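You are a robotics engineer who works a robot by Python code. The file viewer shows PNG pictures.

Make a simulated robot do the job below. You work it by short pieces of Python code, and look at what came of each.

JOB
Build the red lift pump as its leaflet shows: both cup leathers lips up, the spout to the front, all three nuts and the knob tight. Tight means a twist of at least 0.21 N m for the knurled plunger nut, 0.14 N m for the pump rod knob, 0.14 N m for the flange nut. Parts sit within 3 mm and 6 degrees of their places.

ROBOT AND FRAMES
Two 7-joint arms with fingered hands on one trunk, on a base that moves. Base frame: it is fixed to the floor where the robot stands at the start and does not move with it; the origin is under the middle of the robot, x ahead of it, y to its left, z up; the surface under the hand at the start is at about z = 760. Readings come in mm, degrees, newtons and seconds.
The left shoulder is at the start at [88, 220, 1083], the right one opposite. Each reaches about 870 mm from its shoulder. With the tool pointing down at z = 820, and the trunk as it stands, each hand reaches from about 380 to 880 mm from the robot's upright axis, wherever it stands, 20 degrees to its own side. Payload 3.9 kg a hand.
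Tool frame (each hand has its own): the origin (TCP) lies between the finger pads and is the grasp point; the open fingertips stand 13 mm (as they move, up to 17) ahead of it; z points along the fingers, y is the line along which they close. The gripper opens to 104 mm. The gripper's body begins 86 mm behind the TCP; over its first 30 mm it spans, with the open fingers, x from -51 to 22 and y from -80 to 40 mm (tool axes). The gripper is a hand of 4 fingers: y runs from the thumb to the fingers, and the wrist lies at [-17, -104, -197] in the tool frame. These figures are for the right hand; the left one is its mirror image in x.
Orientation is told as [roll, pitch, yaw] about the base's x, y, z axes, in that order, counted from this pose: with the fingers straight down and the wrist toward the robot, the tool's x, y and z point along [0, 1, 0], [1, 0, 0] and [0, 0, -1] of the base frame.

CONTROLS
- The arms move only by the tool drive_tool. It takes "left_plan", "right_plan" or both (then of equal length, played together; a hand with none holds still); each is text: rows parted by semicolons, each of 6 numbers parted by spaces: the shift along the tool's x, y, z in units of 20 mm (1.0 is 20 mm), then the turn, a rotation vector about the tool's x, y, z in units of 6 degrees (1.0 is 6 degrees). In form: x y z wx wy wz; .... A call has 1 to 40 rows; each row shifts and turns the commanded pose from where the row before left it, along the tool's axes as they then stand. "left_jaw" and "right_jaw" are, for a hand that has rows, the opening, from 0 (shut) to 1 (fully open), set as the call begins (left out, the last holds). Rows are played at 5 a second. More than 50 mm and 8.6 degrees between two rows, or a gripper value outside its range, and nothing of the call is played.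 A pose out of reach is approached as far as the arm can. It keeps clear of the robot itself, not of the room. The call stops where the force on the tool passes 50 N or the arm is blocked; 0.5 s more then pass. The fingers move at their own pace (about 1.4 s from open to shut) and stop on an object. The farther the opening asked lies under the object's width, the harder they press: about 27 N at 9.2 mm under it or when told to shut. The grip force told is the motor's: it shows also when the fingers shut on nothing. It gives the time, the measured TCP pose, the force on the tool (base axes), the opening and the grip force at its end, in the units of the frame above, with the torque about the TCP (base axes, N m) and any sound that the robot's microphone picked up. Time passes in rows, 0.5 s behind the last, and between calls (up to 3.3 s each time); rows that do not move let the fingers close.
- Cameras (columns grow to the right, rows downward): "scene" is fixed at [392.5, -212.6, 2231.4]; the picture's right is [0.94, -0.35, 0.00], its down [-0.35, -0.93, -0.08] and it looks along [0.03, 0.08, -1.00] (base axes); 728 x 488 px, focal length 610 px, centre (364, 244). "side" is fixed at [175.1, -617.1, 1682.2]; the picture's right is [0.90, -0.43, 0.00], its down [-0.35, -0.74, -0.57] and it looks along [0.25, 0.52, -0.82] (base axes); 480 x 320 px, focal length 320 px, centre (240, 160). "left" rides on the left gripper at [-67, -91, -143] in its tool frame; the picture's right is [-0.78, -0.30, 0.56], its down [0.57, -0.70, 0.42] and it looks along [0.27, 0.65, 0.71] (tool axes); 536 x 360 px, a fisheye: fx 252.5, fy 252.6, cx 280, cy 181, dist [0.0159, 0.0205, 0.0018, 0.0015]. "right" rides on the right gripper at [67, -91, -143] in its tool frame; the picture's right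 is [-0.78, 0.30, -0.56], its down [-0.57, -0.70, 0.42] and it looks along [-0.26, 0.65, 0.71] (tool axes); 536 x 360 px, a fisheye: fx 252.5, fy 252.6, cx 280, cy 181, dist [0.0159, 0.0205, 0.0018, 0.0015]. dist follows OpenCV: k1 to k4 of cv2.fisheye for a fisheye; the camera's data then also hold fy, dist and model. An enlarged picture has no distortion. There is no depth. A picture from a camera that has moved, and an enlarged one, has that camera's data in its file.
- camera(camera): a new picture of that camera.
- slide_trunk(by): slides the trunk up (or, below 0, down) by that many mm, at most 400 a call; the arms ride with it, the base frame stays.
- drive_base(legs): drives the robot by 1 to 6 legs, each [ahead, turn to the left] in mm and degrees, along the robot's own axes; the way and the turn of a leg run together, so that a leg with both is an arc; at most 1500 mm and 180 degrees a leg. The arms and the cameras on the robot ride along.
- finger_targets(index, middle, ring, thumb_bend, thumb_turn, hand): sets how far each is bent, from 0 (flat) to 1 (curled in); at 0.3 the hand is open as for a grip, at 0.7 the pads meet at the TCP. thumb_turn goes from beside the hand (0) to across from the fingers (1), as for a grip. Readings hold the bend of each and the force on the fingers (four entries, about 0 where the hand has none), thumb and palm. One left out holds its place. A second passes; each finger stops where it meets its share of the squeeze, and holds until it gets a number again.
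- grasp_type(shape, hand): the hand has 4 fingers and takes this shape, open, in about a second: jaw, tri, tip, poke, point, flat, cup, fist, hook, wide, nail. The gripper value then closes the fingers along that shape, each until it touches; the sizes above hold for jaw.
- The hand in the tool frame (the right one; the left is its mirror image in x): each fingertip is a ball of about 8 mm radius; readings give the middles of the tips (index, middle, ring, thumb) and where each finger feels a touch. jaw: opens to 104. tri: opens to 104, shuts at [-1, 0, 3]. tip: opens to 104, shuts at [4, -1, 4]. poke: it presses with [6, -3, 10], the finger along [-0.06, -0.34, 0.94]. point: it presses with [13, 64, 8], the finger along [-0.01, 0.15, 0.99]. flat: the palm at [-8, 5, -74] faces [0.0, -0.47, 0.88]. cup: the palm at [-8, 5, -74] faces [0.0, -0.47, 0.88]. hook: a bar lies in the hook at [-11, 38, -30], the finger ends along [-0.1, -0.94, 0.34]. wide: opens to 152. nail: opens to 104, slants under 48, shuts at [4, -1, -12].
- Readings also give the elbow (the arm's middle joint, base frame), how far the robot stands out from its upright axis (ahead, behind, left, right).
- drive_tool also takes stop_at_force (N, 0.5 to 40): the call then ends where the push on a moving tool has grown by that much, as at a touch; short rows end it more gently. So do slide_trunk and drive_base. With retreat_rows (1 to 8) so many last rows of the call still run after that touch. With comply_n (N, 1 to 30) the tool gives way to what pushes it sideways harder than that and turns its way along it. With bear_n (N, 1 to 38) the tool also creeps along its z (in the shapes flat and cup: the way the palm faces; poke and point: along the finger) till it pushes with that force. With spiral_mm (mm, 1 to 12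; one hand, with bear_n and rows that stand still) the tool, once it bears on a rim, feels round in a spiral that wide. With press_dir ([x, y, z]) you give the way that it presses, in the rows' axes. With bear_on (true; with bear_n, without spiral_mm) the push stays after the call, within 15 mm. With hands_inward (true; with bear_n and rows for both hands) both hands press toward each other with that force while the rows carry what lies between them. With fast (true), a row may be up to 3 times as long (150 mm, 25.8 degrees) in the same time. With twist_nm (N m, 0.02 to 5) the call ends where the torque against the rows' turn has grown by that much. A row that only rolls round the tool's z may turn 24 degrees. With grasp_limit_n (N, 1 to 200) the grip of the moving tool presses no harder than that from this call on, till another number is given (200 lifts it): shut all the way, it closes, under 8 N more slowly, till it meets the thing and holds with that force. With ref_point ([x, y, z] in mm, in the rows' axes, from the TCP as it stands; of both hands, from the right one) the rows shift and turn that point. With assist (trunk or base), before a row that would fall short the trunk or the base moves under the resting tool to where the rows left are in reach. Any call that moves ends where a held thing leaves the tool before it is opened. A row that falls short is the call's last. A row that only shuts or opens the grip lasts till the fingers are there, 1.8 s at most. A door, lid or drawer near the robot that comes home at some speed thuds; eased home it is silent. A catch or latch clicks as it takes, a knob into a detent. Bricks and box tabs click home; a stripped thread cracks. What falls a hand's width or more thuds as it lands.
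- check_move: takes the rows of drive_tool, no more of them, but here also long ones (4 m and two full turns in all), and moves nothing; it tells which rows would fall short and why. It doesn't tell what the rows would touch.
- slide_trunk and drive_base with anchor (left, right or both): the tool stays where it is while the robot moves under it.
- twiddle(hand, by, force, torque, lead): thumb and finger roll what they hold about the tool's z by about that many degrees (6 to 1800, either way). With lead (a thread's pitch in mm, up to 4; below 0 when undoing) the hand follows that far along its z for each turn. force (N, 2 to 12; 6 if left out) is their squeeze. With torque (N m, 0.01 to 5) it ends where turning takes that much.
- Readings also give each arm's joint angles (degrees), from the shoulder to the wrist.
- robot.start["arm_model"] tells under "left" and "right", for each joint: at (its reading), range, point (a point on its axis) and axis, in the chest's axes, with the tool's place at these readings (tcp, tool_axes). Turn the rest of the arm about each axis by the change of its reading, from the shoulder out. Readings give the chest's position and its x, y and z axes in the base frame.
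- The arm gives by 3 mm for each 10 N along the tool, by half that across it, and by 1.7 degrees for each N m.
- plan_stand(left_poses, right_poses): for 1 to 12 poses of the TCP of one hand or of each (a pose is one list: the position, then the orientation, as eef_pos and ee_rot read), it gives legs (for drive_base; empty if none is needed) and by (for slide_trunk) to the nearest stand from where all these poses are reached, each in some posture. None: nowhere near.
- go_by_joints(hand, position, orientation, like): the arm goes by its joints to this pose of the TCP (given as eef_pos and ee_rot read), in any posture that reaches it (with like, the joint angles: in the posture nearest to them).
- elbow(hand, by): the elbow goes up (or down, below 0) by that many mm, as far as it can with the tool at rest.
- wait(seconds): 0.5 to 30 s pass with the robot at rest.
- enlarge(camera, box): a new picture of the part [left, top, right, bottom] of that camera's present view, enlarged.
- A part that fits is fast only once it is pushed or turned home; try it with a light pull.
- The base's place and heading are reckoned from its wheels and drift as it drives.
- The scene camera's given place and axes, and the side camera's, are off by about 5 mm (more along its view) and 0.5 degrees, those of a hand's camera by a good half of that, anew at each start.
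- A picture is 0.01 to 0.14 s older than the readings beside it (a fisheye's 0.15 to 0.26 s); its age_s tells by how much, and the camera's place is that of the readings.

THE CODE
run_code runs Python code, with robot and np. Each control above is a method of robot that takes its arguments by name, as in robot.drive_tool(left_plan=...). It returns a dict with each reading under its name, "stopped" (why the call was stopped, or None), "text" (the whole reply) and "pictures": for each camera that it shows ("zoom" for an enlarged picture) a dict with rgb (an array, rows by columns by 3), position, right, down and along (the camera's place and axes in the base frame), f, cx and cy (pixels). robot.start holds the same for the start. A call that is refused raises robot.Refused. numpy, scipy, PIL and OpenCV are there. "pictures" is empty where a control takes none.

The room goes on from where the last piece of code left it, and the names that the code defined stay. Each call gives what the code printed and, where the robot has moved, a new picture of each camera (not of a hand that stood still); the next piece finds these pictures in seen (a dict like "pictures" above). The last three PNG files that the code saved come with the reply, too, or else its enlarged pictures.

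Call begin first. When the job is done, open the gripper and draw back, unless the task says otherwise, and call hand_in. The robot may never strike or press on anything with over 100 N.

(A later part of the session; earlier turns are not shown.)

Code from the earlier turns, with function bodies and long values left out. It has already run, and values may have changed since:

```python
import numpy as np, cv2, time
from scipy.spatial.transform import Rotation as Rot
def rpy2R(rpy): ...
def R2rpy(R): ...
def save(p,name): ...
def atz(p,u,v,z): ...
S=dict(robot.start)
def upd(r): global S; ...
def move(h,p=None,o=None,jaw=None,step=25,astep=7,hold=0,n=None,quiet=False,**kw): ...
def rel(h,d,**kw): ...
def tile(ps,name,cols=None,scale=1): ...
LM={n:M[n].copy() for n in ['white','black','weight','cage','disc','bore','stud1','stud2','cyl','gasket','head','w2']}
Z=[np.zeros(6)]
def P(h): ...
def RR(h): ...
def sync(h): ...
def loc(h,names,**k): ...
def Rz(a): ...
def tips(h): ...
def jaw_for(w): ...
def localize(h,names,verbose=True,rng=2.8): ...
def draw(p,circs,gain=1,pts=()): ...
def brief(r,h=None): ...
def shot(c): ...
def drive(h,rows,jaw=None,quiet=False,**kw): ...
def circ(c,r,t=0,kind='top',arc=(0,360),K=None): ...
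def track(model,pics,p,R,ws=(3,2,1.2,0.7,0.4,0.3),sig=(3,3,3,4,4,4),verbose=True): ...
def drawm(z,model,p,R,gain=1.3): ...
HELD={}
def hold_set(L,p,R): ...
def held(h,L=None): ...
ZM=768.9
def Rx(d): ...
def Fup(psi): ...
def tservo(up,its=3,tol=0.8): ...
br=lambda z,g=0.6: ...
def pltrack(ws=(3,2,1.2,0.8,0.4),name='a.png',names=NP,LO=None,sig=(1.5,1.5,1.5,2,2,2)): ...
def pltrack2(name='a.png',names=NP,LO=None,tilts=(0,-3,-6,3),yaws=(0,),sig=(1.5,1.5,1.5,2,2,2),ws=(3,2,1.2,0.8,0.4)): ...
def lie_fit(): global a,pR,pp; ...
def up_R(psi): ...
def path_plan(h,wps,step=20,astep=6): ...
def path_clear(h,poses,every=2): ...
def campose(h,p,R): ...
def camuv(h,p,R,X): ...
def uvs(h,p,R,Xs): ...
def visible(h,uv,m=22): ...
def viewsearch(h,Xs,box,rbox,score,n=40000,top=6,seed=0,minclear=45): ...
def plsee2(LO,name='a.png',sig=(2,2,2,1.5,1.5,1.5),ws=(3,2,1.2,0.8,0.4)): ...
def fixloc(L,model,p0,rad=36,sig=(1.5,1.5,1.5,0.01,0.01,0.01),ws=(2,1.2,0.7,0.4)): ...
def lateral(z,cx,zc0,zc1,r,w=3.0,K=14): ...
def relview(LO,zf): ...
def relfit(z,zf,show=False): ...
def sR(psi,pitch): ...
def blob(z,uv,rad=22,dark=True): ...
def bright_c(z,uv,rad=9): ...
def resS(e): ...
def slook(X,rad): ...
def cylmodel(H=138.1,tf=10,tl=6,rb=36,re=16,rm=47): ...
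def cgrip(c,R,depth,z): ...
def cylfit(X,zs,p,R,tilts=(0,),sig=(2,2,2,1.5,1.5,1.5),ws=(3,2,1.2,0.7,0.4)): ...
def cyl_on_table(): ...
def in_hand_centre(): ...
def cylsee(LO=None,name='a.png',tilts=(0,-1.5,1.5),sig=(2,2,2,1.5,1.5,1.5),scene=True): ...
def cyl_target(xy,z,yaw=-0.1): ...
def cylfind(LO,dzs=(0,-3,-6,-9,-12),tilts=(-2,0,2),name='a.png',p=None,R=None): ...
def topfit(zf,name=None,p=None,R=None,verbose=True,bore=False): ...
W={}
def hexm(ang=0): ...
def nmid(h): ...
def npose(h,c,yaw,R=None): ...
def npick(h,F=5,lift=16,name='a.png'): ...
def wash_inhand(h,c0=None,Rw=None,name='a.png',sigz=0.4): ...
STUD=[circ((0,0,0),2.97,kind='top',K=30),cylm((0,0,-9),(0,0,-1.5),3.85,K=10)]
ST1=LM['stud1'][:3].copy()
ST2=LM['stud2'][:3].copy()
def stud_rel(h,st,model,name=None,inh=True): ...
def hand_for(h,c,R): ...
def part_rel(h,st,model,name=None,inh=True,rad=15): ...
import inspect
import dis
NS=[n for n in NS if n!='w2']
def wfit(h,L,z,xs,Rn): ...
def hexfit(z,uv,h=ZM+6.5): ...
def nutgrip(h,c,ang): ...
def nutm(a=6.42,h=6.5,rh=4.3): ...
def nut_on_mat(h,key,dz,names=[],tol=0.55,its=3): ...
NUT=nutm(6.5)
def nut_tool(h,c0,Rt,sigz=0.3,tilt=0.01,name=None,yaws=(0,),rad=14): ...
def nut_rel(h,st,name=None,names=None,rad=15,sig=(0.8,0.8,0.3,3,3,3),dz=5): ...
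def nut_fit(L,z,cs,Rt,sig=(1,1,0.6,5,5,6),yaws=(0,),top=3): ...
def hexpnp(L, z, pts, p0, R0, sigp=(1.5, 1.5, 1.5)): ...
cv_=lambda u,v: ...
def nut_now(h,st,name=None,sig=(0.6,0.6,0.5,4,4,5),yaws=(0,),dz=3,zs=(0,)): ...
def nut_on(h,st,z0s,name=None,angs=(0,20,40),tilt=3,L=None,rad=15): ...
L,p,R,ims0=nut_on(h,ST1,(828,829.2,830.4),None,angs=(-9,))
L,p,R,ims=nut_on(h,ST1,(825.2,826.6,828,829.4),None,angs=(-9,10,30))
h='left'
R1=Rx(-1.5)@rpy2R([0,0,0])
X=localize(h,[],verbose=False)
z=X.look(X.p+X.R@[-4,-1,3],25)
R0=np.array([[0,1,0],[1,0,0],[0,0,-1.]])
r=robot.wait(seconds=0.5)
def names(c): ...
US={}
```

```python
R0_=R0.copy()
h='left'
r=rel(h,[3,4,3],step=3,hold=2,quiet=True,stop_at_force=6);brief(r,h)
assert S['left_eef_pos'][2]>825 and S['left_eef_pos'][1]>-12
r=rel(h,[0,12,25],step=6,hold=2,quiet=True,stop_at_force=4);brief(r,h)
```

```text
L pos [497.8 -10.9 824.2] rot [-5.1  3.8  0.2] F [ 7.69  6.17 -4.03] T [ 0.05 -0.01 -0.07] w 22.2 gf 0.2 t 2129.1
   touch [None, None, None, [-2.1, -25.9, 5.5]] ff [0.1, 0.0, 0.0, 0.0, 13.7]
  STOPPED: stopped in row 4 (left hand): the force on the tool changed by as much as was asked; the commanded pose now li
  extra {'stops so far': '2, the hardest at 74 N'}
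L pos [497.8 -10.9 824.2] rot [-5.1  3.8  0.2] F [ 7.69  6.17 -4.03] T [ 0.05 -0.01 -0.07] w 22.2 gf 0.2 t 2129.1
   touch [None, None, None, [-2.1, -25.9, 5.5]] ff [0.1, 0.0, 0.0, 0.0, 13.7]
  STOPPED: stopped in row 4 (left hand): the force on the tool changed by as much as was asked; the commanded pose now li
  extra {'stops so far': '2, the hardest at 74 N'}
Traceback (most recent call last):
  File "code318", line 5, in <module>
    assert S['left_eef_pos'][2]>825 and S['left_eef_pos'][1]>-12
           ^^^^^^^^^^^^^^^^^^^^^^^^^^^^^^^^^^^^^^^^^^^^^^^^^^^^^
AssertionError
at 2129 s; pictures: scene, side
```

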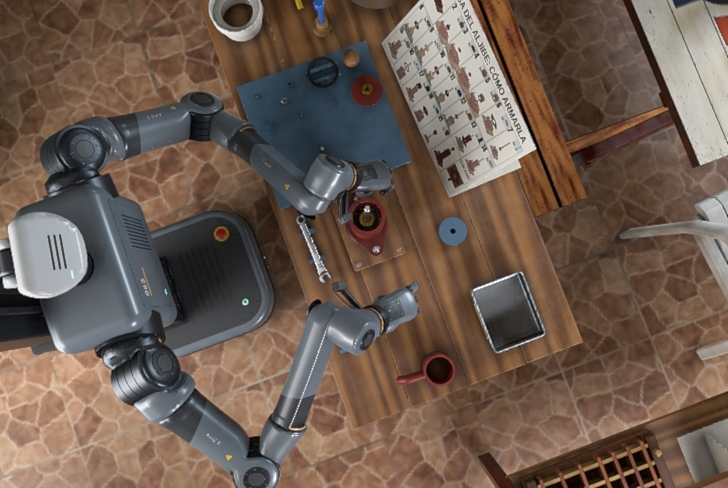

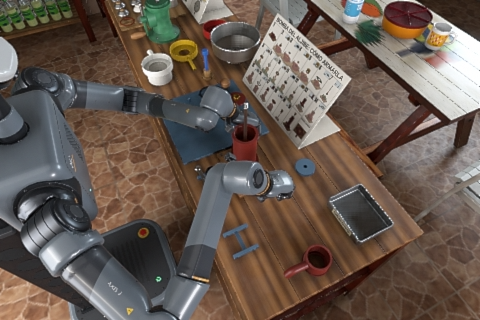

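```python
h='left'
r=rel(h,[1,10,1],step=3,hold=2,quiet=True,stop_at_force=15);brief(r,h)
F=np.array(S['left_contact_force'])
if np.linalg.norm(F)<9:
    r=rel(h,[0,15,4],step=5,hold=2,quiet=True,stop_at_force=10);brief(r,h)
```

```text
L pos [496.4  -0.9 826.5] rot [-5.2  3.9  0.2] F [1.83 1.45 0.37] T [ 0.01  0.04 -0.03] w 21.4 gf 0.2 t 2130.6
   touch [None, None, None, [-3.3, -27.2, 6.3]] ff [0.0, 0.1, 0.0, 0.0, 0.6]
  extra {'stops so far': '2, the hardest at 74 N'}
L pos [494.4  13.5 830.2] rot [-5.2  3.9  0.2] F [-0.06  0.35  0.31] T [0.   0.   0.02] w 22.3 gf 0.0 t 2132.0
  extra {'stops so far': '2, the hardest at 74 N'}
at 2132 s; pictures: scene, left, side
```

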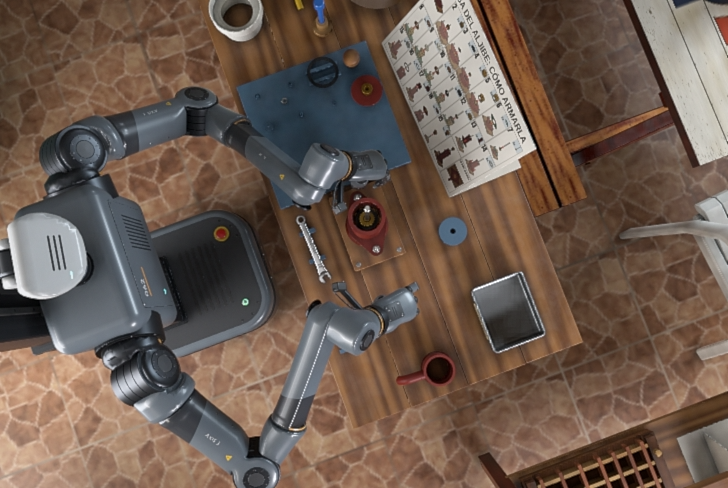

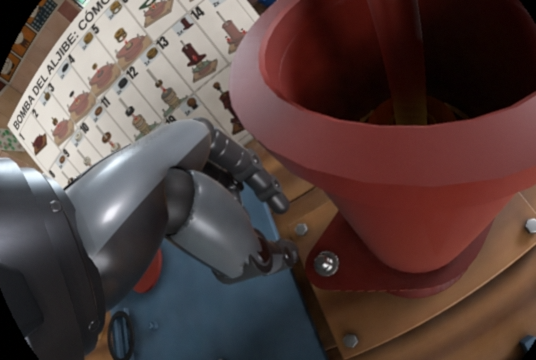

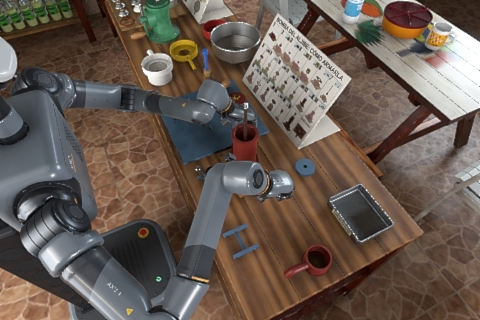

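```python
h='left'
R1=Rx(-1.5)@rpy2R([0,0,0])
r=move(h,[470,40,875],R1,step=10,astep=3,hold=2,quiet=True,stop_at_force=5);brief(r,h)
L=loc(h,['bNL','bFL','bNR','bFR','stud2'],verbose=True);za=L.look(ST1+[0,0,-6],22);zb=L.look(ST2+[0,0,-6],22)
sc=robot.camera(camera='scene')['pictures']['scene']
zs=slook([420,180,770],60)
tile([draw(br(za,0.6),[],1),draw(br(zb,0.6),[],1)],'a.png',2,1.1);save(draw(br(zs,0.7),[],1),'b.png')
```

```text
L pos [470.4  39.  875.6] rot [-1.4  0.   0. ] F [-0.4   0.33 -0.56] T [ 0.05  0.01 -0.04] w 22.3 gf 0.2 t 2134.8
  extra {'stops so far': '2, the hardest at 74 N'}
loc left [470.54  38.64 874.88] [-1.29 -0.05  0.09] corr [-0.27  0.51  0.38] {'bNL': (0.13, 0.5), 'bFL': (0.1, 0.6), 'bNR': (0.08, 0.5)}
at 2135 s; pictures: scene, left, side, a.png, b.png
```

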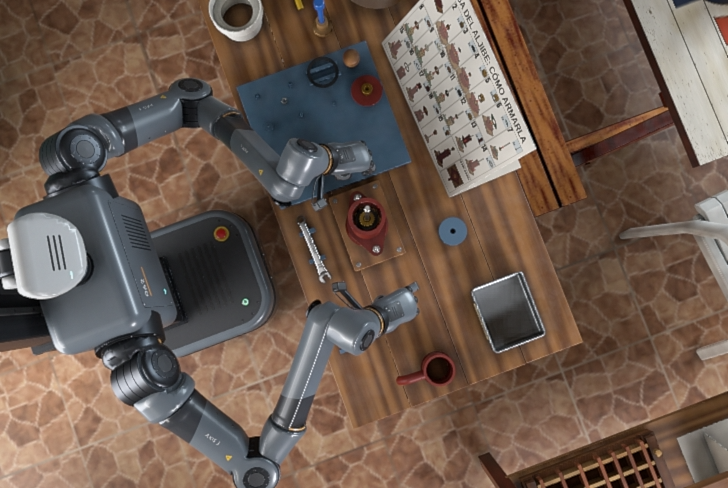

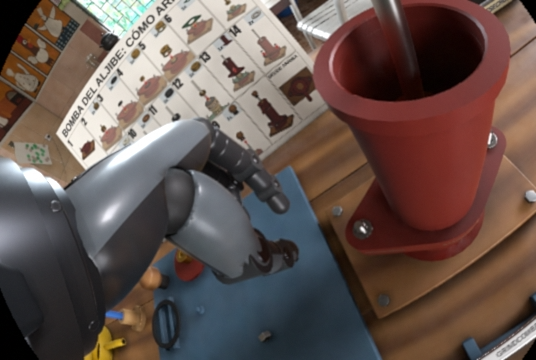

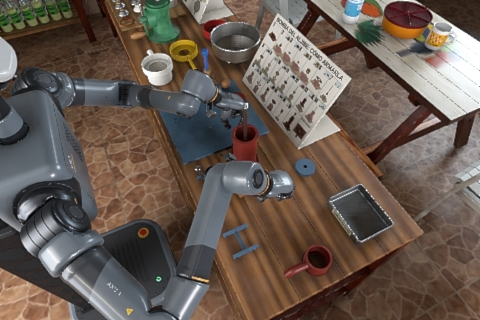

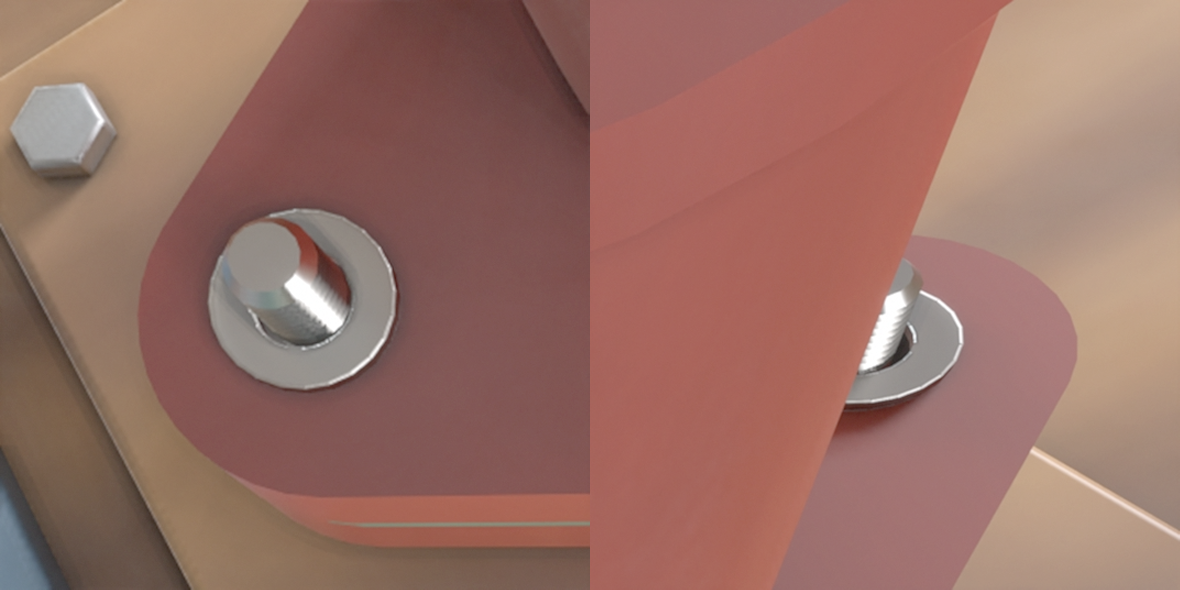

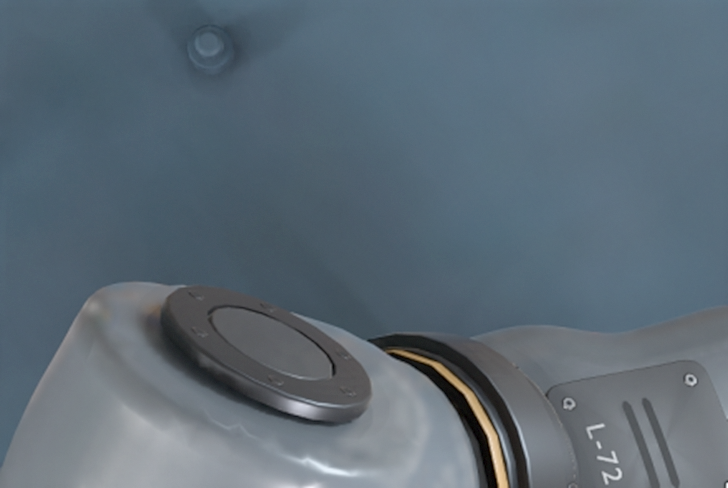

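```python
def rpy2R(o,_B=np.array([[0,1,0],[1,0,0],[0,0,-1.]])): return Rot.from_euler('xyz',o,degrees=True).as_matrix()@_B
def R2rpy(R,_B=np.array([[0,1,0],[1,0,0],[0,0,-1.]])): return Rot.from_matrix(R@_B.T).as_euler('xyz',degrees=True)
print(np.abs(rpy2R(S['right_ee_rot'])-RR('right')).max(), np.abs(rpy2R([-1.4,0,0])-RR('left')).max(), R2rpy(rpy2R([10,20,30])))
class Stop(Exception): pass
def go(h,p=None,R=None,f=None,**k):
    k.setdefault('quiet',True)
    assert np.abs(RR(h)-rpy2R(S[h+'_ee_rot'])).max()<0.08 and np.linalg.norm(P(h)-S[h+'_eef_pos'])<8,'pose bookkeeping off'
    if f: k['stop_at_force']=f
    r=move(h,P(h) if p is None else p,R,**k)
    if r.get('stopped'): raise Stop(r['stopped'])
    brief(r,h);return r
def gor(h,d,**k): return go(h,P(h)+np.array(d,float),**k)
full=shot('left');c=atz(full,266,336,772);print(c)
zn=L.look(c,16)
zt=slook([455,-74,951],60)
tile([draw(br(zn,0.6),[],1),draw(br(zt,0.6),[],1)],'a.png',2,1.1)
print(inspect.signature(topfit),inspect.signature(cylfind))
```

```text
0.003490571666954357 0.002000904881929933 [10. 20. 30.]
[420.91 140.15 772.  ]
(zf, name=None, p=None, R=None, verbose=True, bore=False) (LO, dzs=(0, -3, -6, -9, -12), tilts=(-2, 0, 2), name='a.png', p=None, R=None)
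at 2135 s; pictures: a.png
```

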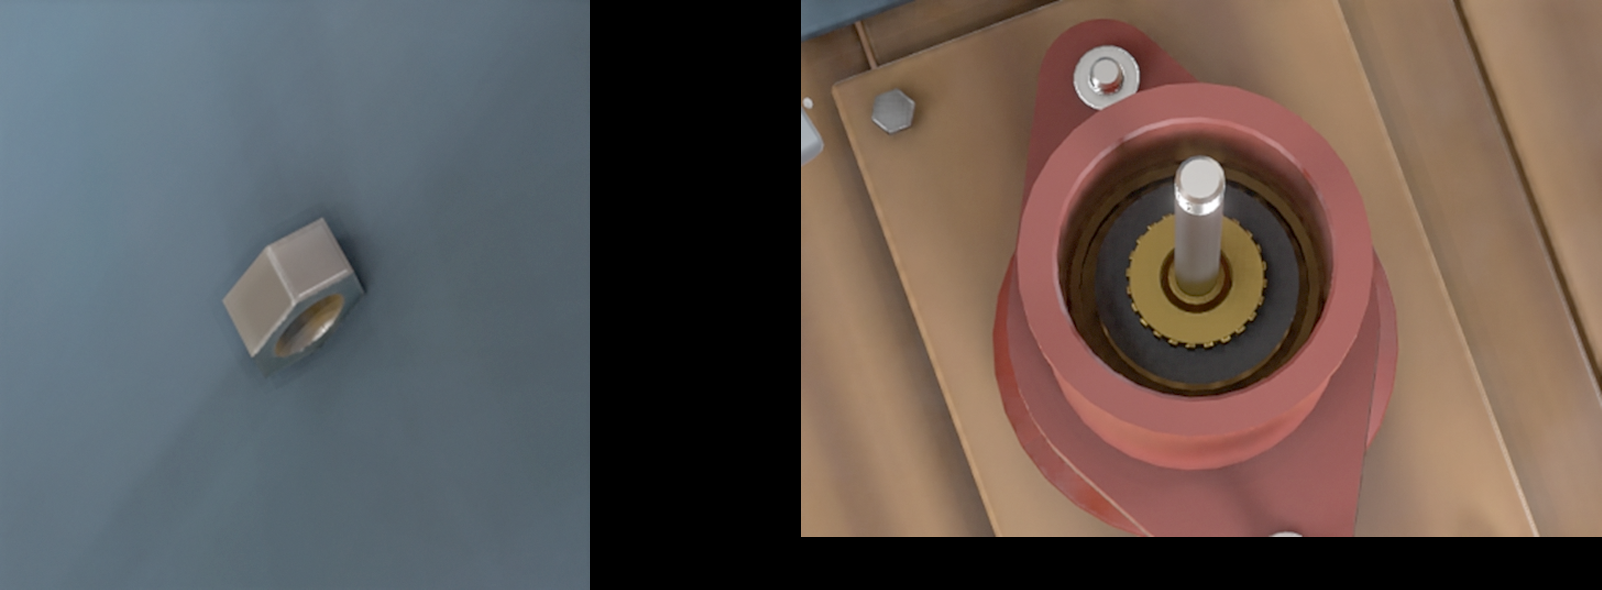

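```python
def chk_top(z_=950.8):
    zt=slook([455,-74,z_],50)
    m=[circ((0,0,0),39.9,kind='top',K=90),circ((0,0,0),32,kind='top',K=90)]
    q,_=track(m,[zt],np.array([455.3,-73.8,z_]),np.eye(3),sig=(2,2,0.05,0.01,0.01,0.01),ws=(1.5,0.8,0.5,0.3),verbose=False);print('top',q,LASTINL)
    m=[circ((0,0,0),3.6,kind='top',K=30)]
    zr=slook([455,-74,1078.5],15)
    q2,_=track(m,[zr],np.array([455.,-73.5,1078.5]),np.eye(3),sig=(3,3,0.05,0.01,0.01,0.01),ws=(2,1.2,0.6,0.3),verbose=False);print('rod',q2,LASTINL)
    return drawm(br(zr,0.7),m,q2,np.eye(3))
imr=chk_top()
def _t():
    res=[]
    for yw in range(0,180,15):
        # nut axis horizontal, a flat down
        ax=np.array([np.cos(np.radians(yw)),np.sin(np.radians(yw)),0]);Rq=np.c_[[0,0,1.],np.cross(ax,[0,0,1.]),ax]
        if (zn['position']-c)@ax<0: Rq=Rq@np.diag([1,-1,-1.])
        cc=atz(zn,292/1.1,297/1.1,ZM+6.5)
        p,R=track(NUT,[zn],cc-Rq[:,2]*3.25,Rq,sig=(1.5,1.5,0.3,0.01,0.01,8),ws=(1.5,0.9,0.5,0.3),verbose=False);res.append((LASTINL,p,R))
    res.sort(key=lambda x:-x[0])
    for n,p,R in res[:3]: print(n,p+R[:,2]*3.25,R[:,2])
    return res[0]
n_,pS,RS=_t()
tile([drawm(br(zn,0.6),NUT,pS,RS),imr],'a.png',2,1)
```

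```text
top [454.11 -73.73 950.82] 146
rod [ 454.38  -72.72 1078.5 ] 16
105 [419.42 139.46 775.47] [-0.94 -0.35 -0.  ]
104 [419.42 139.45 775.47] [-0.94 -0.35 -0.  ]
102 [419.42 139.45 775.46] [-0.94 -0.35 -0.  ]
at 2135 s; pictures: a.png
```

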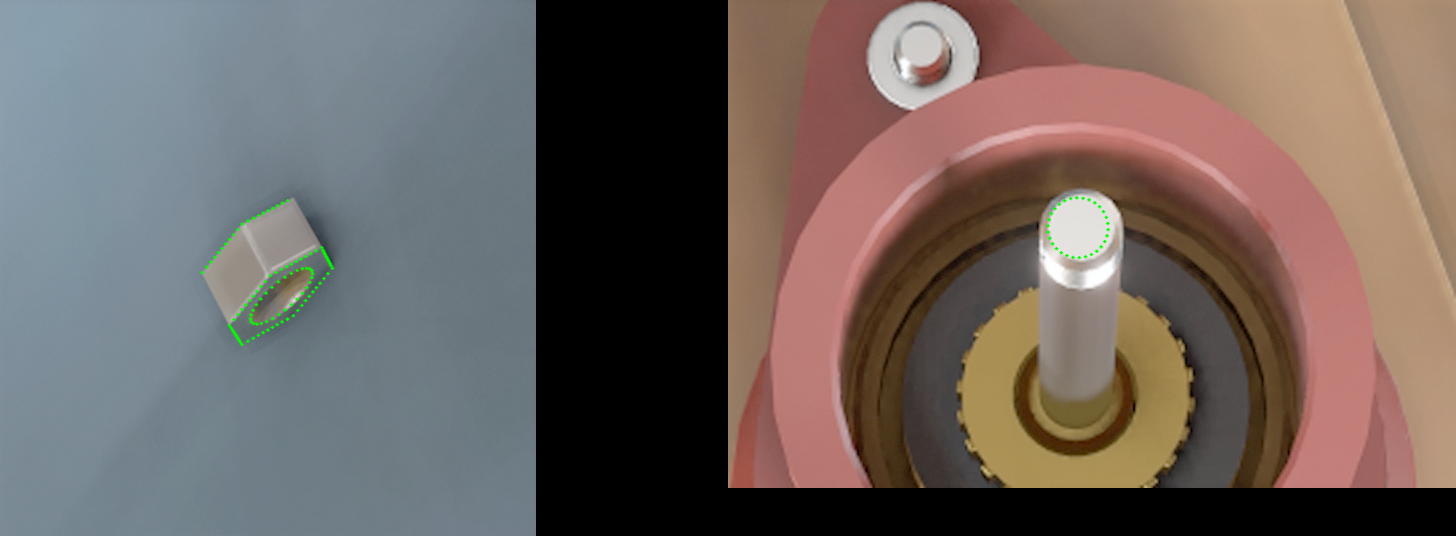

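```python
h='left'
cS=pS+RS[:,2]*3.25;u=np.array([np.cos(np.radians(20.4)),np.sin(np.radians(20.4)),0])
Rt_=rpy2R([0,0,20.4])
gor(h,[-20,50,0],step=15)
r=drive(h,Z*5,jaw=jaw_for(55),quiet=True);ti=tips(h);print(ti.tolist())
tgt=cS+u*(3.25+6+6);tgt[2]=ZM+13.5
pt=tgt-Rt_@ti[0]
go(h,pt+[0,0,45],Rt_,step=15,hold=1)
go(h,pt,Rt_,step=8,hold=2,f=3)
L=loc(h,['bFL','bNL','ringin'],verbose=False);z=L.look(cS,26)
p,R=track(NUT,[z],pS,RS,sig=(1.5,1.5,0.3,0.01,0.01,4),ws=(1.2,0.7,0.4,0.3),verbose=False);print(p+R[:,2]*3.25,LASTINL,'index',L.p+L.R@tips(h)[0],L.n)
save(drawm(br(z,0.6),NUT,p,R),'a.png')
```

```text
L pos [449.7  89.3 874.9] rot [-1.5 -0.1  0.1] F [ 0.1  0.1 -1.1] T [ 0.    0.   -0.01] w 22.3 gf 0.1 t 2136.5
  extra {'stops so far': '2, the hardest at 74 N'}
[[-9.8, 34.3, 4.1], [10.9, -2.8, -45.1], [29.8, -6.8, -54.4], [-0.2, -36.9, 2.8]]
L pos [398.7 140.6 830.1] rot [-0.2 -0.2 20.1] F [-0.1 -0.5  0.1] T [-0.01  0.    0.  ] w 54.6 gf 0.0 t 2140.0
  extra {'stops so far': '2, the hardest at 74 N'}
L pos [400.3 141.8 787.1] rot [ 0.1  0.1 20.5] F [ 0.06 -0.26  0.13] T [-0.01  0.    0.01] w 54.6 gf 0.0 t 2142.5
  extra {'stops so far': '2, the hardest at 74 N'}
[419.11 139.12 775.45] 107 index [434.19 144.84 782.19] ['bFL', 'bNL']
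at 2143 s; pictures: scene, left, side, a.png
```

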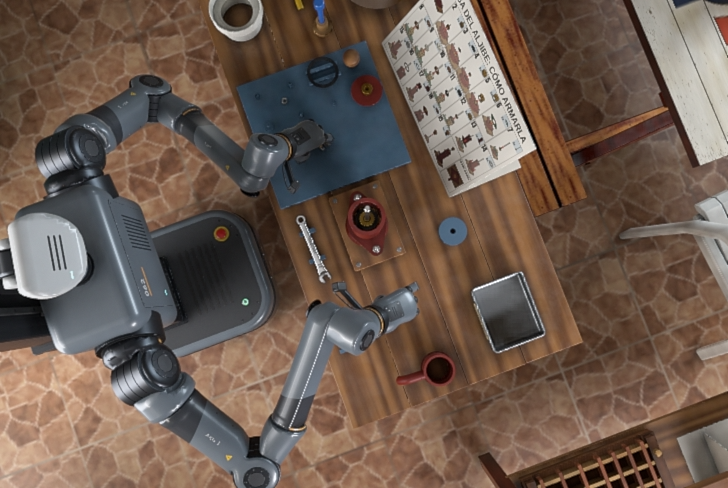

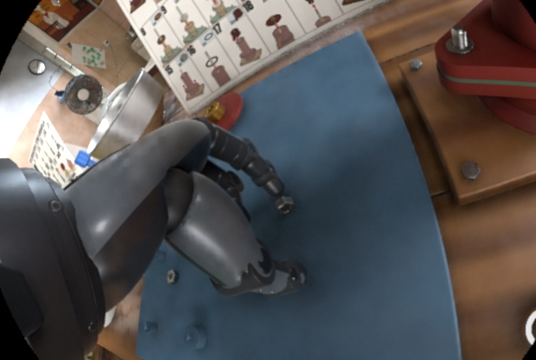

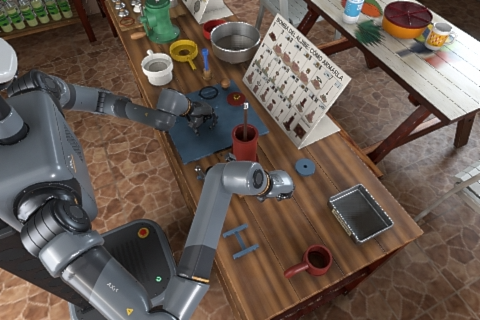

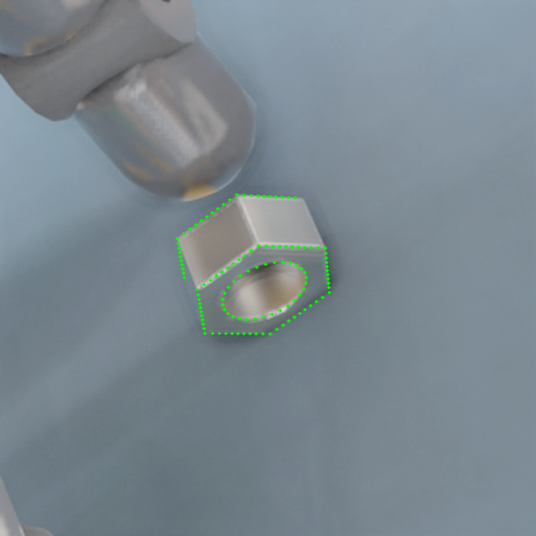

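```python
h='left'
gor(h,-u*16+[0,0,0.5],step=1.5,hold=3,f=2.5)
L=loc(h,['bFL','bNL'],verbose=False);z=L.look(cS-u*8,26)
save(draw(br(z,0.6),[],1),'a.png')
```

```text
L pos [383.3 135.9 788.3] rot [ 0.1  0.  20.5] F [ 0.07  0.14 -0.16] T [-0.04 -0.01 -0.01] w 54.6 gf 0.1 t 2146.0
  extra {'stops so far': '2, the hardest at 74 N'}
at 2147 s; pictures: scene, left, side, a.png
```

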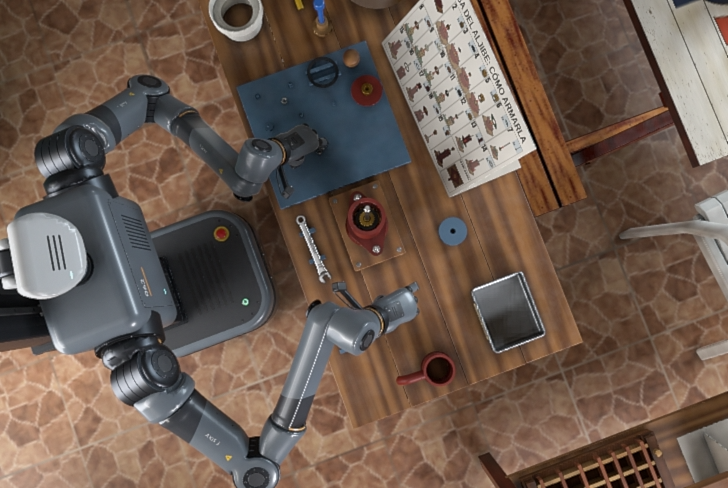

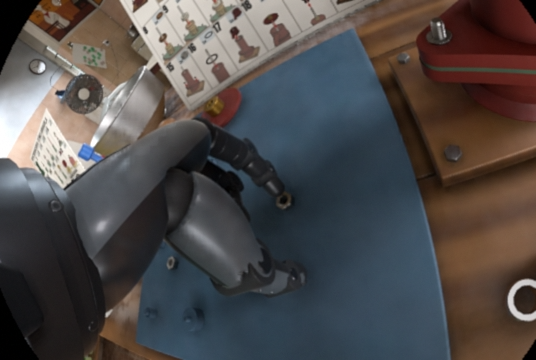

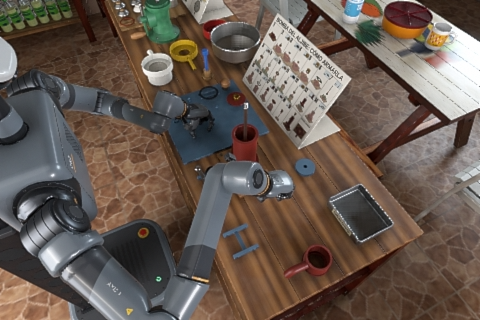

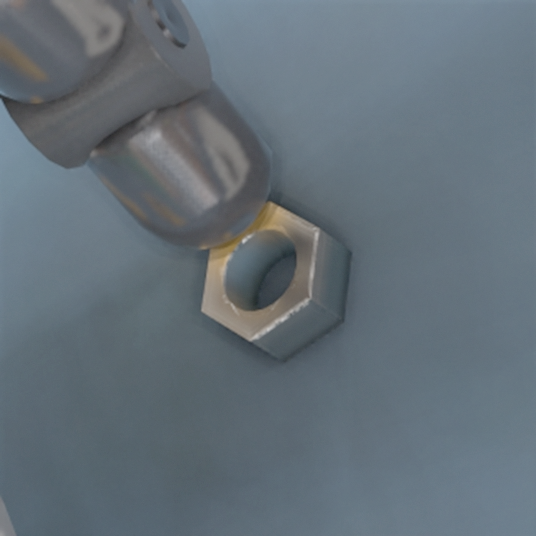

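```python
h='left'
def nut_find(L,z,c):
    res=[]
    for a_ in(0,15,30,45):
      for d in([0,0],[1.5,0],[-1.5,0],[0,1.5],[0,-1.5]):
        p,R=track(NUT,[z],np.r_[c[:2]+d,ZM],Rz(a_),sig=(2,2,0.1,0.01,0.01,10),ws=(1.5,0.9,0.5,0.3),verbose=False);res.append((LASTINL,p,R))
    res.sort(key=lambda x:-x[0]);n,p,R=res[0];a_=np.degrees(np.arctan2(R[1,0],R[0,0]))%60;print(n,p,a_);return p,a_
pN,aN=nut_find(L,z,atz(z,262,270,ZM+6.5))
W['n2']=np.r_[pN[:2],ZM];W['n2R']=Rz(aN)
gor(h,[3,1,45],step=12)
r=robot.grasp_type(shape='nail',hand=h);upd(r)
r=drive(h,Z*6,jaw=jaw_for(24),quiet=True)
pg,Rg=nutgrip(h,W['n2'],aN);print(pg,R2rpy(Rg))
go(h,pg+[0,0,25],Rg,step=12,hold=1)
go(h,pg+[0,0,6],Rg,step=8,hold=2,f=3)
im1=nut_on_mat(h,'n2',5,names=['bFL','bNL']);save(im1,'a.png')
```

```text
108 [409.42 135.19 768.95] 21.235055284414436
L pos [385.7 136.6 832.7] rot [ 0.1  0.  20.5] F [ 0.2 -0.1  0.2] T [0.03 0.03 0.02] w 54.6 gf 0.1 t 2147.6
  extra {'stops so far': '2, the hardest at 74 N'}
[408.62 140.22 766.4 ] [ 0.    0.   34.64]
L pos [407.8 140.7 791.6] rot [-0.3  0.2 34.4] F [ 0.  -0.1 -0.5] T [ 0.05 -0.02 -0.03] w 24.2 gf 0.1 t 2153.0
  extra {'stops so far': '2, the hardest at 74 N'}
L pos [408.6 140.9 773. ] rot [-0.2  0.1 34.8] F [-0.22 -0.01  0.2 ] T [0.02 0.03 0.02] w 24.2 gf 0.1 t 2154.5
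  extra {'stops so far': '2, the hardest at 74 N'}
  nut [409.44 135.42 769.12] 20.5 111 err [ 0.28 -0.92 -1.81]
  nut [409.24 135.33 768.89] 20.8 109 err [ 0.2  -0.3   0.12]
at 2156 s; pictures: scene, left, side, a.png
```

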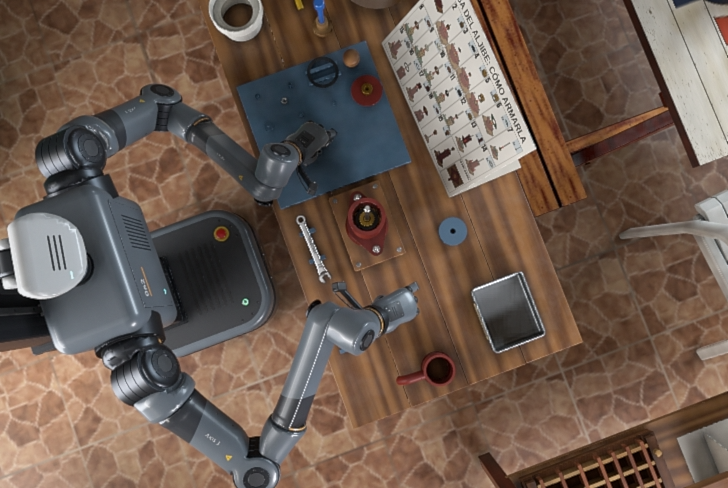

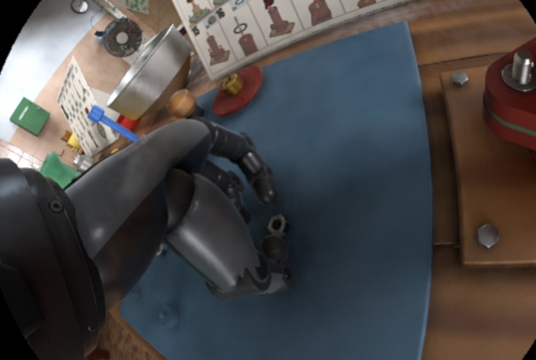

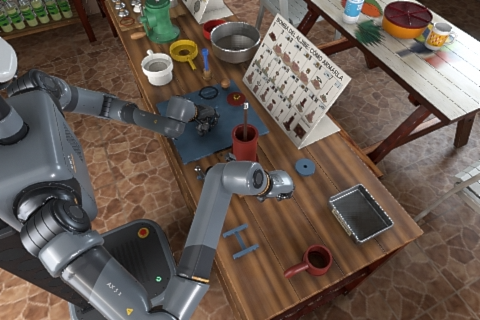

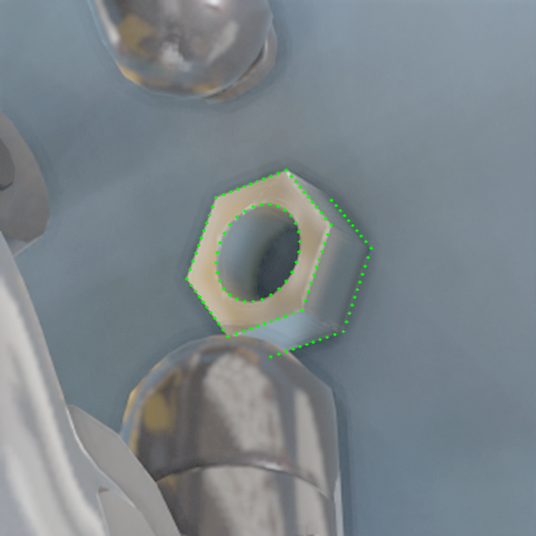

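```python
h='left'
r=drive(h,Z*10,bear_n=3,quiet=True);brief(r,h)
Rt=RR(h).T@Rz(aN)
X,q,Rq,im0=nut_tool(h,[-4.6,-2.2,-3.3],Rt,sigz=0.05)
assert abs(HELD[h][0][0]+4.4)<1.0
r=drive(h,Z*8,jaw=0.0,grasp_limit_n=2.8,bear_n=3,quiet=True);brief(r,h);sync(h)
gor(h,[0,0,16],step=8)
assert 5<S['left_gripper_width']<11
R1=Rx(-3)@rpy2R([0,0,0])
ph=ST1+[0,0,8]-R1@np.array([-3.2,-2.5,0])
rows,poses=path_plan(h,[(P(h)+[10,0,40],rpy2R([0,0,20])),(ph+[0,70,10],R1),(ph+[0,18,2],R1)],step=22)
r=drive(h,rows,quiet=True);brief(r,h);assert not r['stopped']
go(h,ph,R1,step=8,hold=1,f=2.5)
L=loc(h,[n for n in NS if n!='stud1'],verbose=False);z=L.look(ST1+[0,0,9],15)
n,p,R=nut_fit(L,z,[(x,-2.5,zz) for x in(-4,-2.6) for zz in(-3,-1.5,0,1.5)],Rx(3)@Rz(-12),yaws=(0,),sig=(1,0.4,0.8,6,6,6))
hold_set(L,p,R);print(p-ST1,S['left_gripper_width'])
tile([drawm(br(z,0.6),NUT,p,R),draw(br(z,0.6),[],1)],'a.png',2,1.2)
```

```text
L pos [408.3 139.3 765.6] rot [-0.3  0.  34.8] F [-0.13  0.04  1.34] T [ 0.   -0.06  0.01] w 24.0 gf 0.0 t 2158.5
   touch [[-9.5, 17.0, -4.1], None, None, [-5.8, -15.8, -4.8]] ff [2.5, 0.1, 0.1, 0.0, 0.8]
  extra {'stops so far': '2, the hardest at 74 N'}
   114 [-4.7  -2.32 -3.32] tilt [-0.15  0.01] ang 20.5
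   114 [-4.7  -2.31 -3.31] tilt [-0.15  0.01] ang 20.5
L pos [408.5 139.3 765.8] rot [-0.4  0.  34.7] F [0.5  0.19 3.16] T [ 0.   -0.02 -0.02] w 7.9 gf 2.7 t 2160.8
   touch [[-6.0, 5.9, -7.5], None, None, [-1.9, -9.8, -9.2]] ff [4.9, 0.0, 0.0, 0.1, 3.7]
  extra {'stops so far': '2, the hardest at 74 N'}
L pos [409.6 139.6 780.1] rot [-0.3  0.1 34.7] F [ 0.2 -0.4  0.6] T [ 0.04 -0.02  0.01] w 5.8 gf 2.8 t 2161.7
   touch [[-4.4, 2.8, -5.1], None, None, [-2.1, -9.7, -4.3]] ff [2.5, 0.0, 0.0, 0.1, 2.7]
  extra {'stops so far': '2, the hardest at 74 N'}
L pos [456.8  12.6 844.7] rot [-2.4  0.3 -0.1] F [ 0.6 -0.3  0.2] T [ 0.01  0.01 -0.01] w 5.5 gf 2.3 t 2164.5
   touch [[-3.7, 3.2, -4.6], None, None, [-3.5, -10.0, -4.1]] ff [2.7, 0.0, 0.0, 0.1, 2.7]
  extra {'stops so far': '2, the hardest at 74 N'}
L pos [457.5  -8.1 843.6] rot [-3.  -0.1 -0.1] F [0.  0.7 0.5] T [-0.02  0.01 -0.02] w 5.5 gf 2.8 t 2165.7
   touch [[-3.3, 3.1, -5.7], None, None, [-3.7, -10.3, -4.9]] ff [2.7, 0.0, 0.0, 0.1, 2.7]
  extra {'stops so far': '2, the hardest at 74 N'}
   81 [455.93 -10.44 840.76] tool [-3.25 -2.89  2.16] tilt [ 5.1 -6.1] ang -3.7
   76 [456.67 -10.65 842.53] tool [-3.55 -2.14  0.41] tilt [-2.3 -6.1] ang -8.7
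   75 [455.82 -10.04 840.69] tool [-2.84 -3.    2.21] tilt [ 2.9 -2.3] ang -11.3
[ 0.73 -0.34  3.97] 5.5
at 2166 s; pictures: scene, left, side, a.png
```

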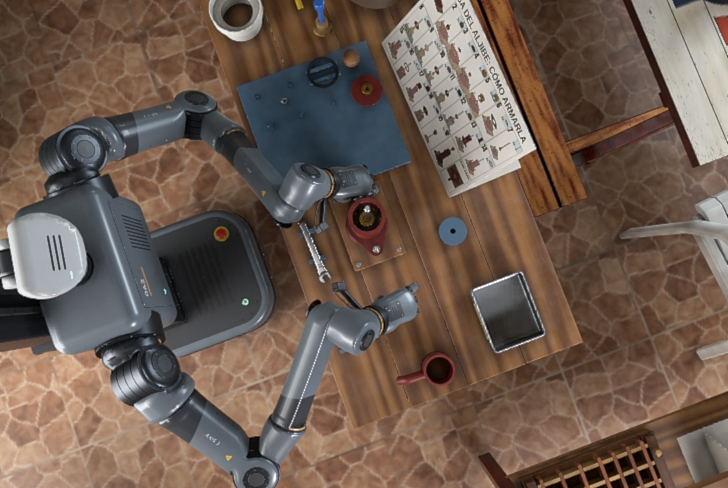

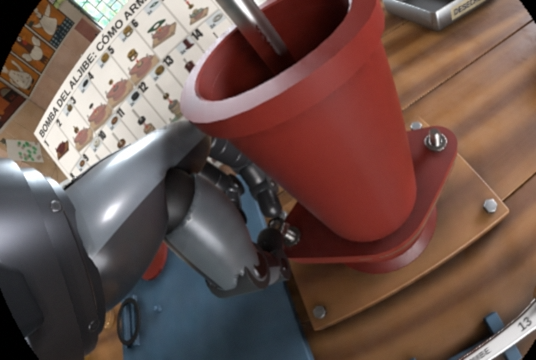

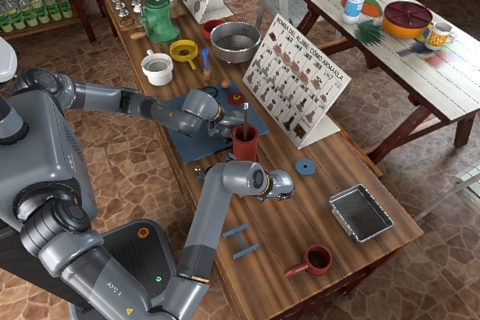

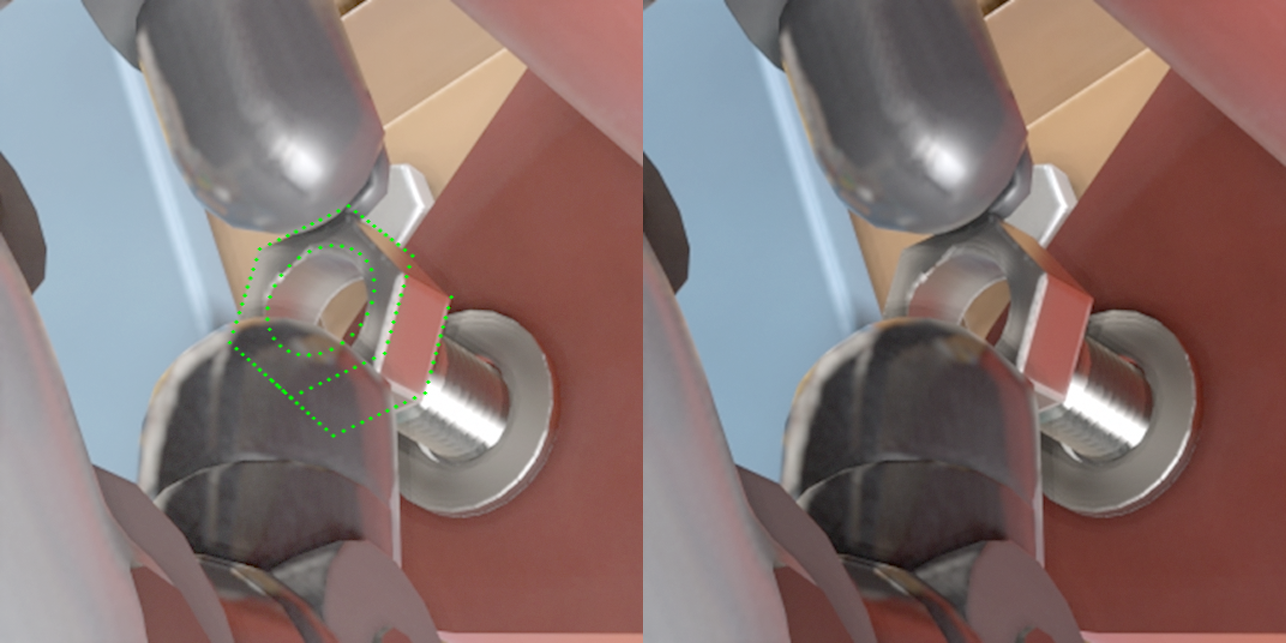

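```python
pts=[(5,1,*cv_(996,219)),(4,1,*cv_(1046,275)),(3,1,*cv_(1019,372)),(0,1,*cv_(904,250)),(4,0,*cv_(1091,297)),(3,0,*cv_(1064,402)),(5,0,*cv_(1036,238))]
for sp in[(5,5,5),(1.5,1.5,1.5)]:
    p2,R2_=hexpnp(L,z,pts,p,Rz(-10),sp);print(p2,L.R.T@(p2-L.p),R2_[:2,2]*57.3, 'top centre tool',L.R.T@(p2+R2_[:,2]*6.5-L.p),np.degrees(np.arctan2(R2_[1,0],R2_[0,0])))
p3,R3=track(NUT,[z],p2,R2_,sig=(1,1,1,5,5,6),ws=(0.3,0.2,0.15),verbose=False);print(p3,L.R.T@(p3-L.p),R3[:2,2]*57.3,LASTINL)
tile([drawm(br(z,0.6),NUT,p2,R2_),drawm(br(z,0.6),NUT,p3,R3)],'a.png',2,1.2)
```

```text
[-3.1 -2.8  1.  -0.1 -0.1  1.6  1.9 -0.3  0.5  2.   0.2 -2.  -0.6  1.5  0.4  0.2 -0.6]
[458.12  -9.52 837.57] [-2.16 -0.7   5.3 ] [-2.15  1.03] top centre tool [-2.39 -0.94 -1.19] -11.029340080271105
[-3.3 -3.3  1.  -0.5 -0.2  1.8  1.3 -0.3  1.   2.1  0.5 -1.4 -0.4  1.5  0.8  0.2 -1.1]
[457.13 -10.09 839.05] [-2.8  -1.69  3.86] [-1.74  1.01] top centre tool [-3.04 -1.87 -2.64] -10.859357081656633
[456.94 -10.23 839.52] [-2.97 -1.88  3.39] [-4.02  1.24] 90
at 2166 s; pictures: a.png
```

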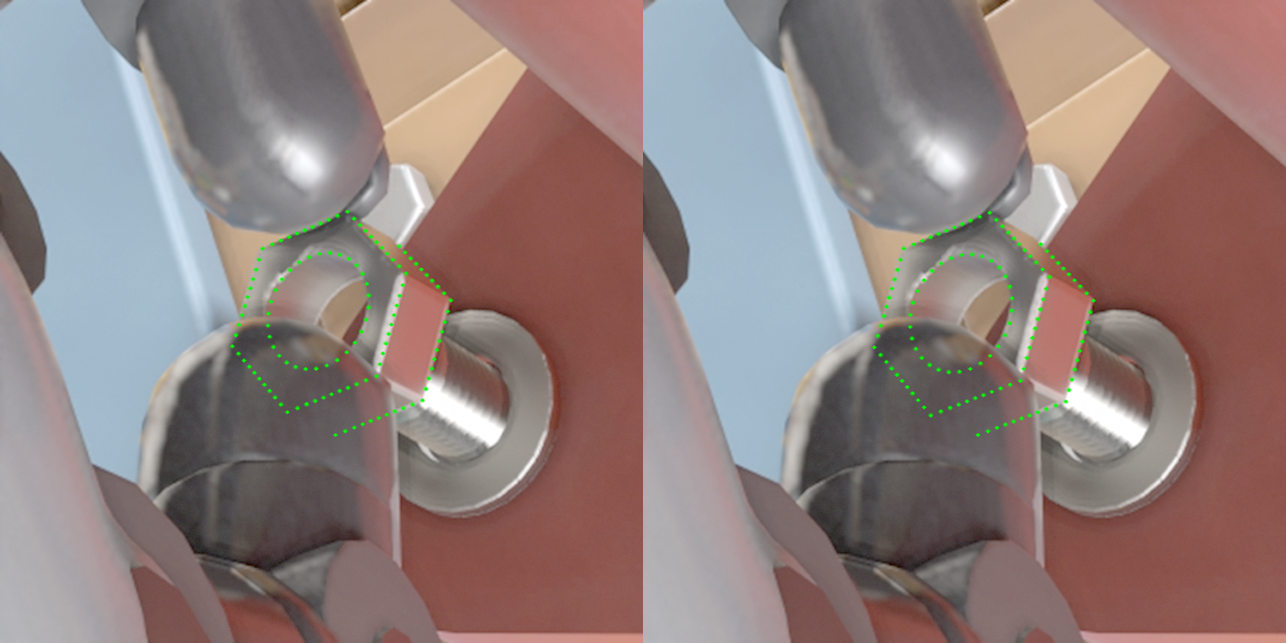

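```python
h='left'
pn_=L.p+L.R@np.array([-3.9,-3.2,1.35]);hold_set(L,pn_,R3);print(pn_-ST1)
def nut_now(h,st,name=None,sig=(0.6,0.6,0.2,3,3,3),dz=3,zs=(0,)):
    L=loc(h,[n for n in NS if np.linalg.norm(LM[n][:3]-st)>1],verbose=False);z=L.look(st+[0,0,dz],15)
    p0,Rq=held(h,L)
    n,p,R=nut_fit(L,z,[HELD[h][0]+np.array(d)+[0,0,zz] for zz in zs for d in([0,0,0],[0.4,0,0],[-0.4,0,0],[0,0.4,0],[0,-0.4,0])],Rq,sig=sig,top=1)
    print('  err',p-st,'by held',p0-st,'hand',L.p,L.n)
    ims=[drawm(dict(z,rgb=drawm(br(z,0.6),STUD[:1],st,np.eye(3))),NUT,p,R),draw(br(z,0.6),[],1)]
    if name: tile(ims,name,2,1.2)
    return L,0.5*(p+p0)-st,R,z
gor(h,ST1+[0,0,1.5]-pn_,step=2,hold=1,f=2)
L,e,R,z=nut_now(h,ST1,'b.png')
if np.hypot(*e[:2])>0.6:
    gor(h,[-0.8*e[0],-0.8*e[1],-0.3],step=2,hold=1,f=2);L,e,R,z=nut_now(h,ST1,'b.png')
if np.hypot(*e[:2])<0.9:
    gor(h,[-0.6*e[0],-0.6*e[1],-e[2]-2.5],step=1,hold=2,f=1.8)
    L,e,R,z=nut_now(h,ST1,'a.png')
```

```text
[ 0.41 -0.95  4.82]
L pos [457.2  -6.  840.7] rot [-3.  0.  0.] F [-0.5  0.1 -1.2] T [-0.01  0.01  0.01] w 5.5 gf 3.1 t 2167.2
   touch [[-2.9, 2.9, -4.5], None, None, [-3.7, -9.6, -5.3]] ff [2.7, 0.0, 0.0, 0.0, 2.7]
  extra {'stops so far': '2, the hardest at 74 N'}
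   94 [454.76  -9.44 837.73] tool [-3.81 -3.3   1.4 ] tilt [-2.3  1.5] ang -11.0
  err [-0.44  0.66  0.94] by held [-0.34  0.58  0.99] hand [458.07  -5.57 838.93] ['stud2', 'bNL', 'bNR', 'bFR']
L pos [458.2  -5.4 839.6] rot [-3.2  0.  -0.2] F [ 0.8 -0.1 -0.1] T [0.02 0.04 0.03] w 5.5 gf 2.8 t 2168.6
   touch [[-2.4, 2.7, -5.3], None, None, [-2.9, -10.4, -5.8]] ff [2.7, 0.1, 0.0, 0.0, 2.7]
  extra {'stops so far': '2, the hardest at 74 N'}
   101 [455.07  -9.58 837.9 ] tool [-3.82 -3.28  1.38] tilt [-2.9  1.5] ang -10.7
  err [-0.13  0.52  1.11] by held [-0.05  0.45  1.14] hand [458.35  -5.69 839.07] ['stud2', 'bNL', 'bNR', 'bFR']
L pos [459.1  -7.  835.6] rot [-3.2  0.  -0.2] F [0.22 0.46 0.11] T [0.02 0.02 0.03] w 5.5 gf 2.5 t 2170.4
   touch [[-3.3, 2.8, -5.4], None, None, [-3.2, -9.4, -5.7]] ff [2.7, 0.0, 0.0, 0.1, 2.6]
  extra {'stops so far': '2, the hardest at 74 N'}
   93 [455.45 -10.   834.56] tool [-3.76 -3.15  1.52] tilt [-3.5  1.4] ang -10.7
  err [ 0.25  0.1  -2.23] by held [ 0.2  -0.03 -2.06] hand [458.6   -6.17 835.87] ['stud2', 'bNL', 'bNR', 'bFR']
at 2171 s; pictures: scene, left, side, b.png, a.png
```

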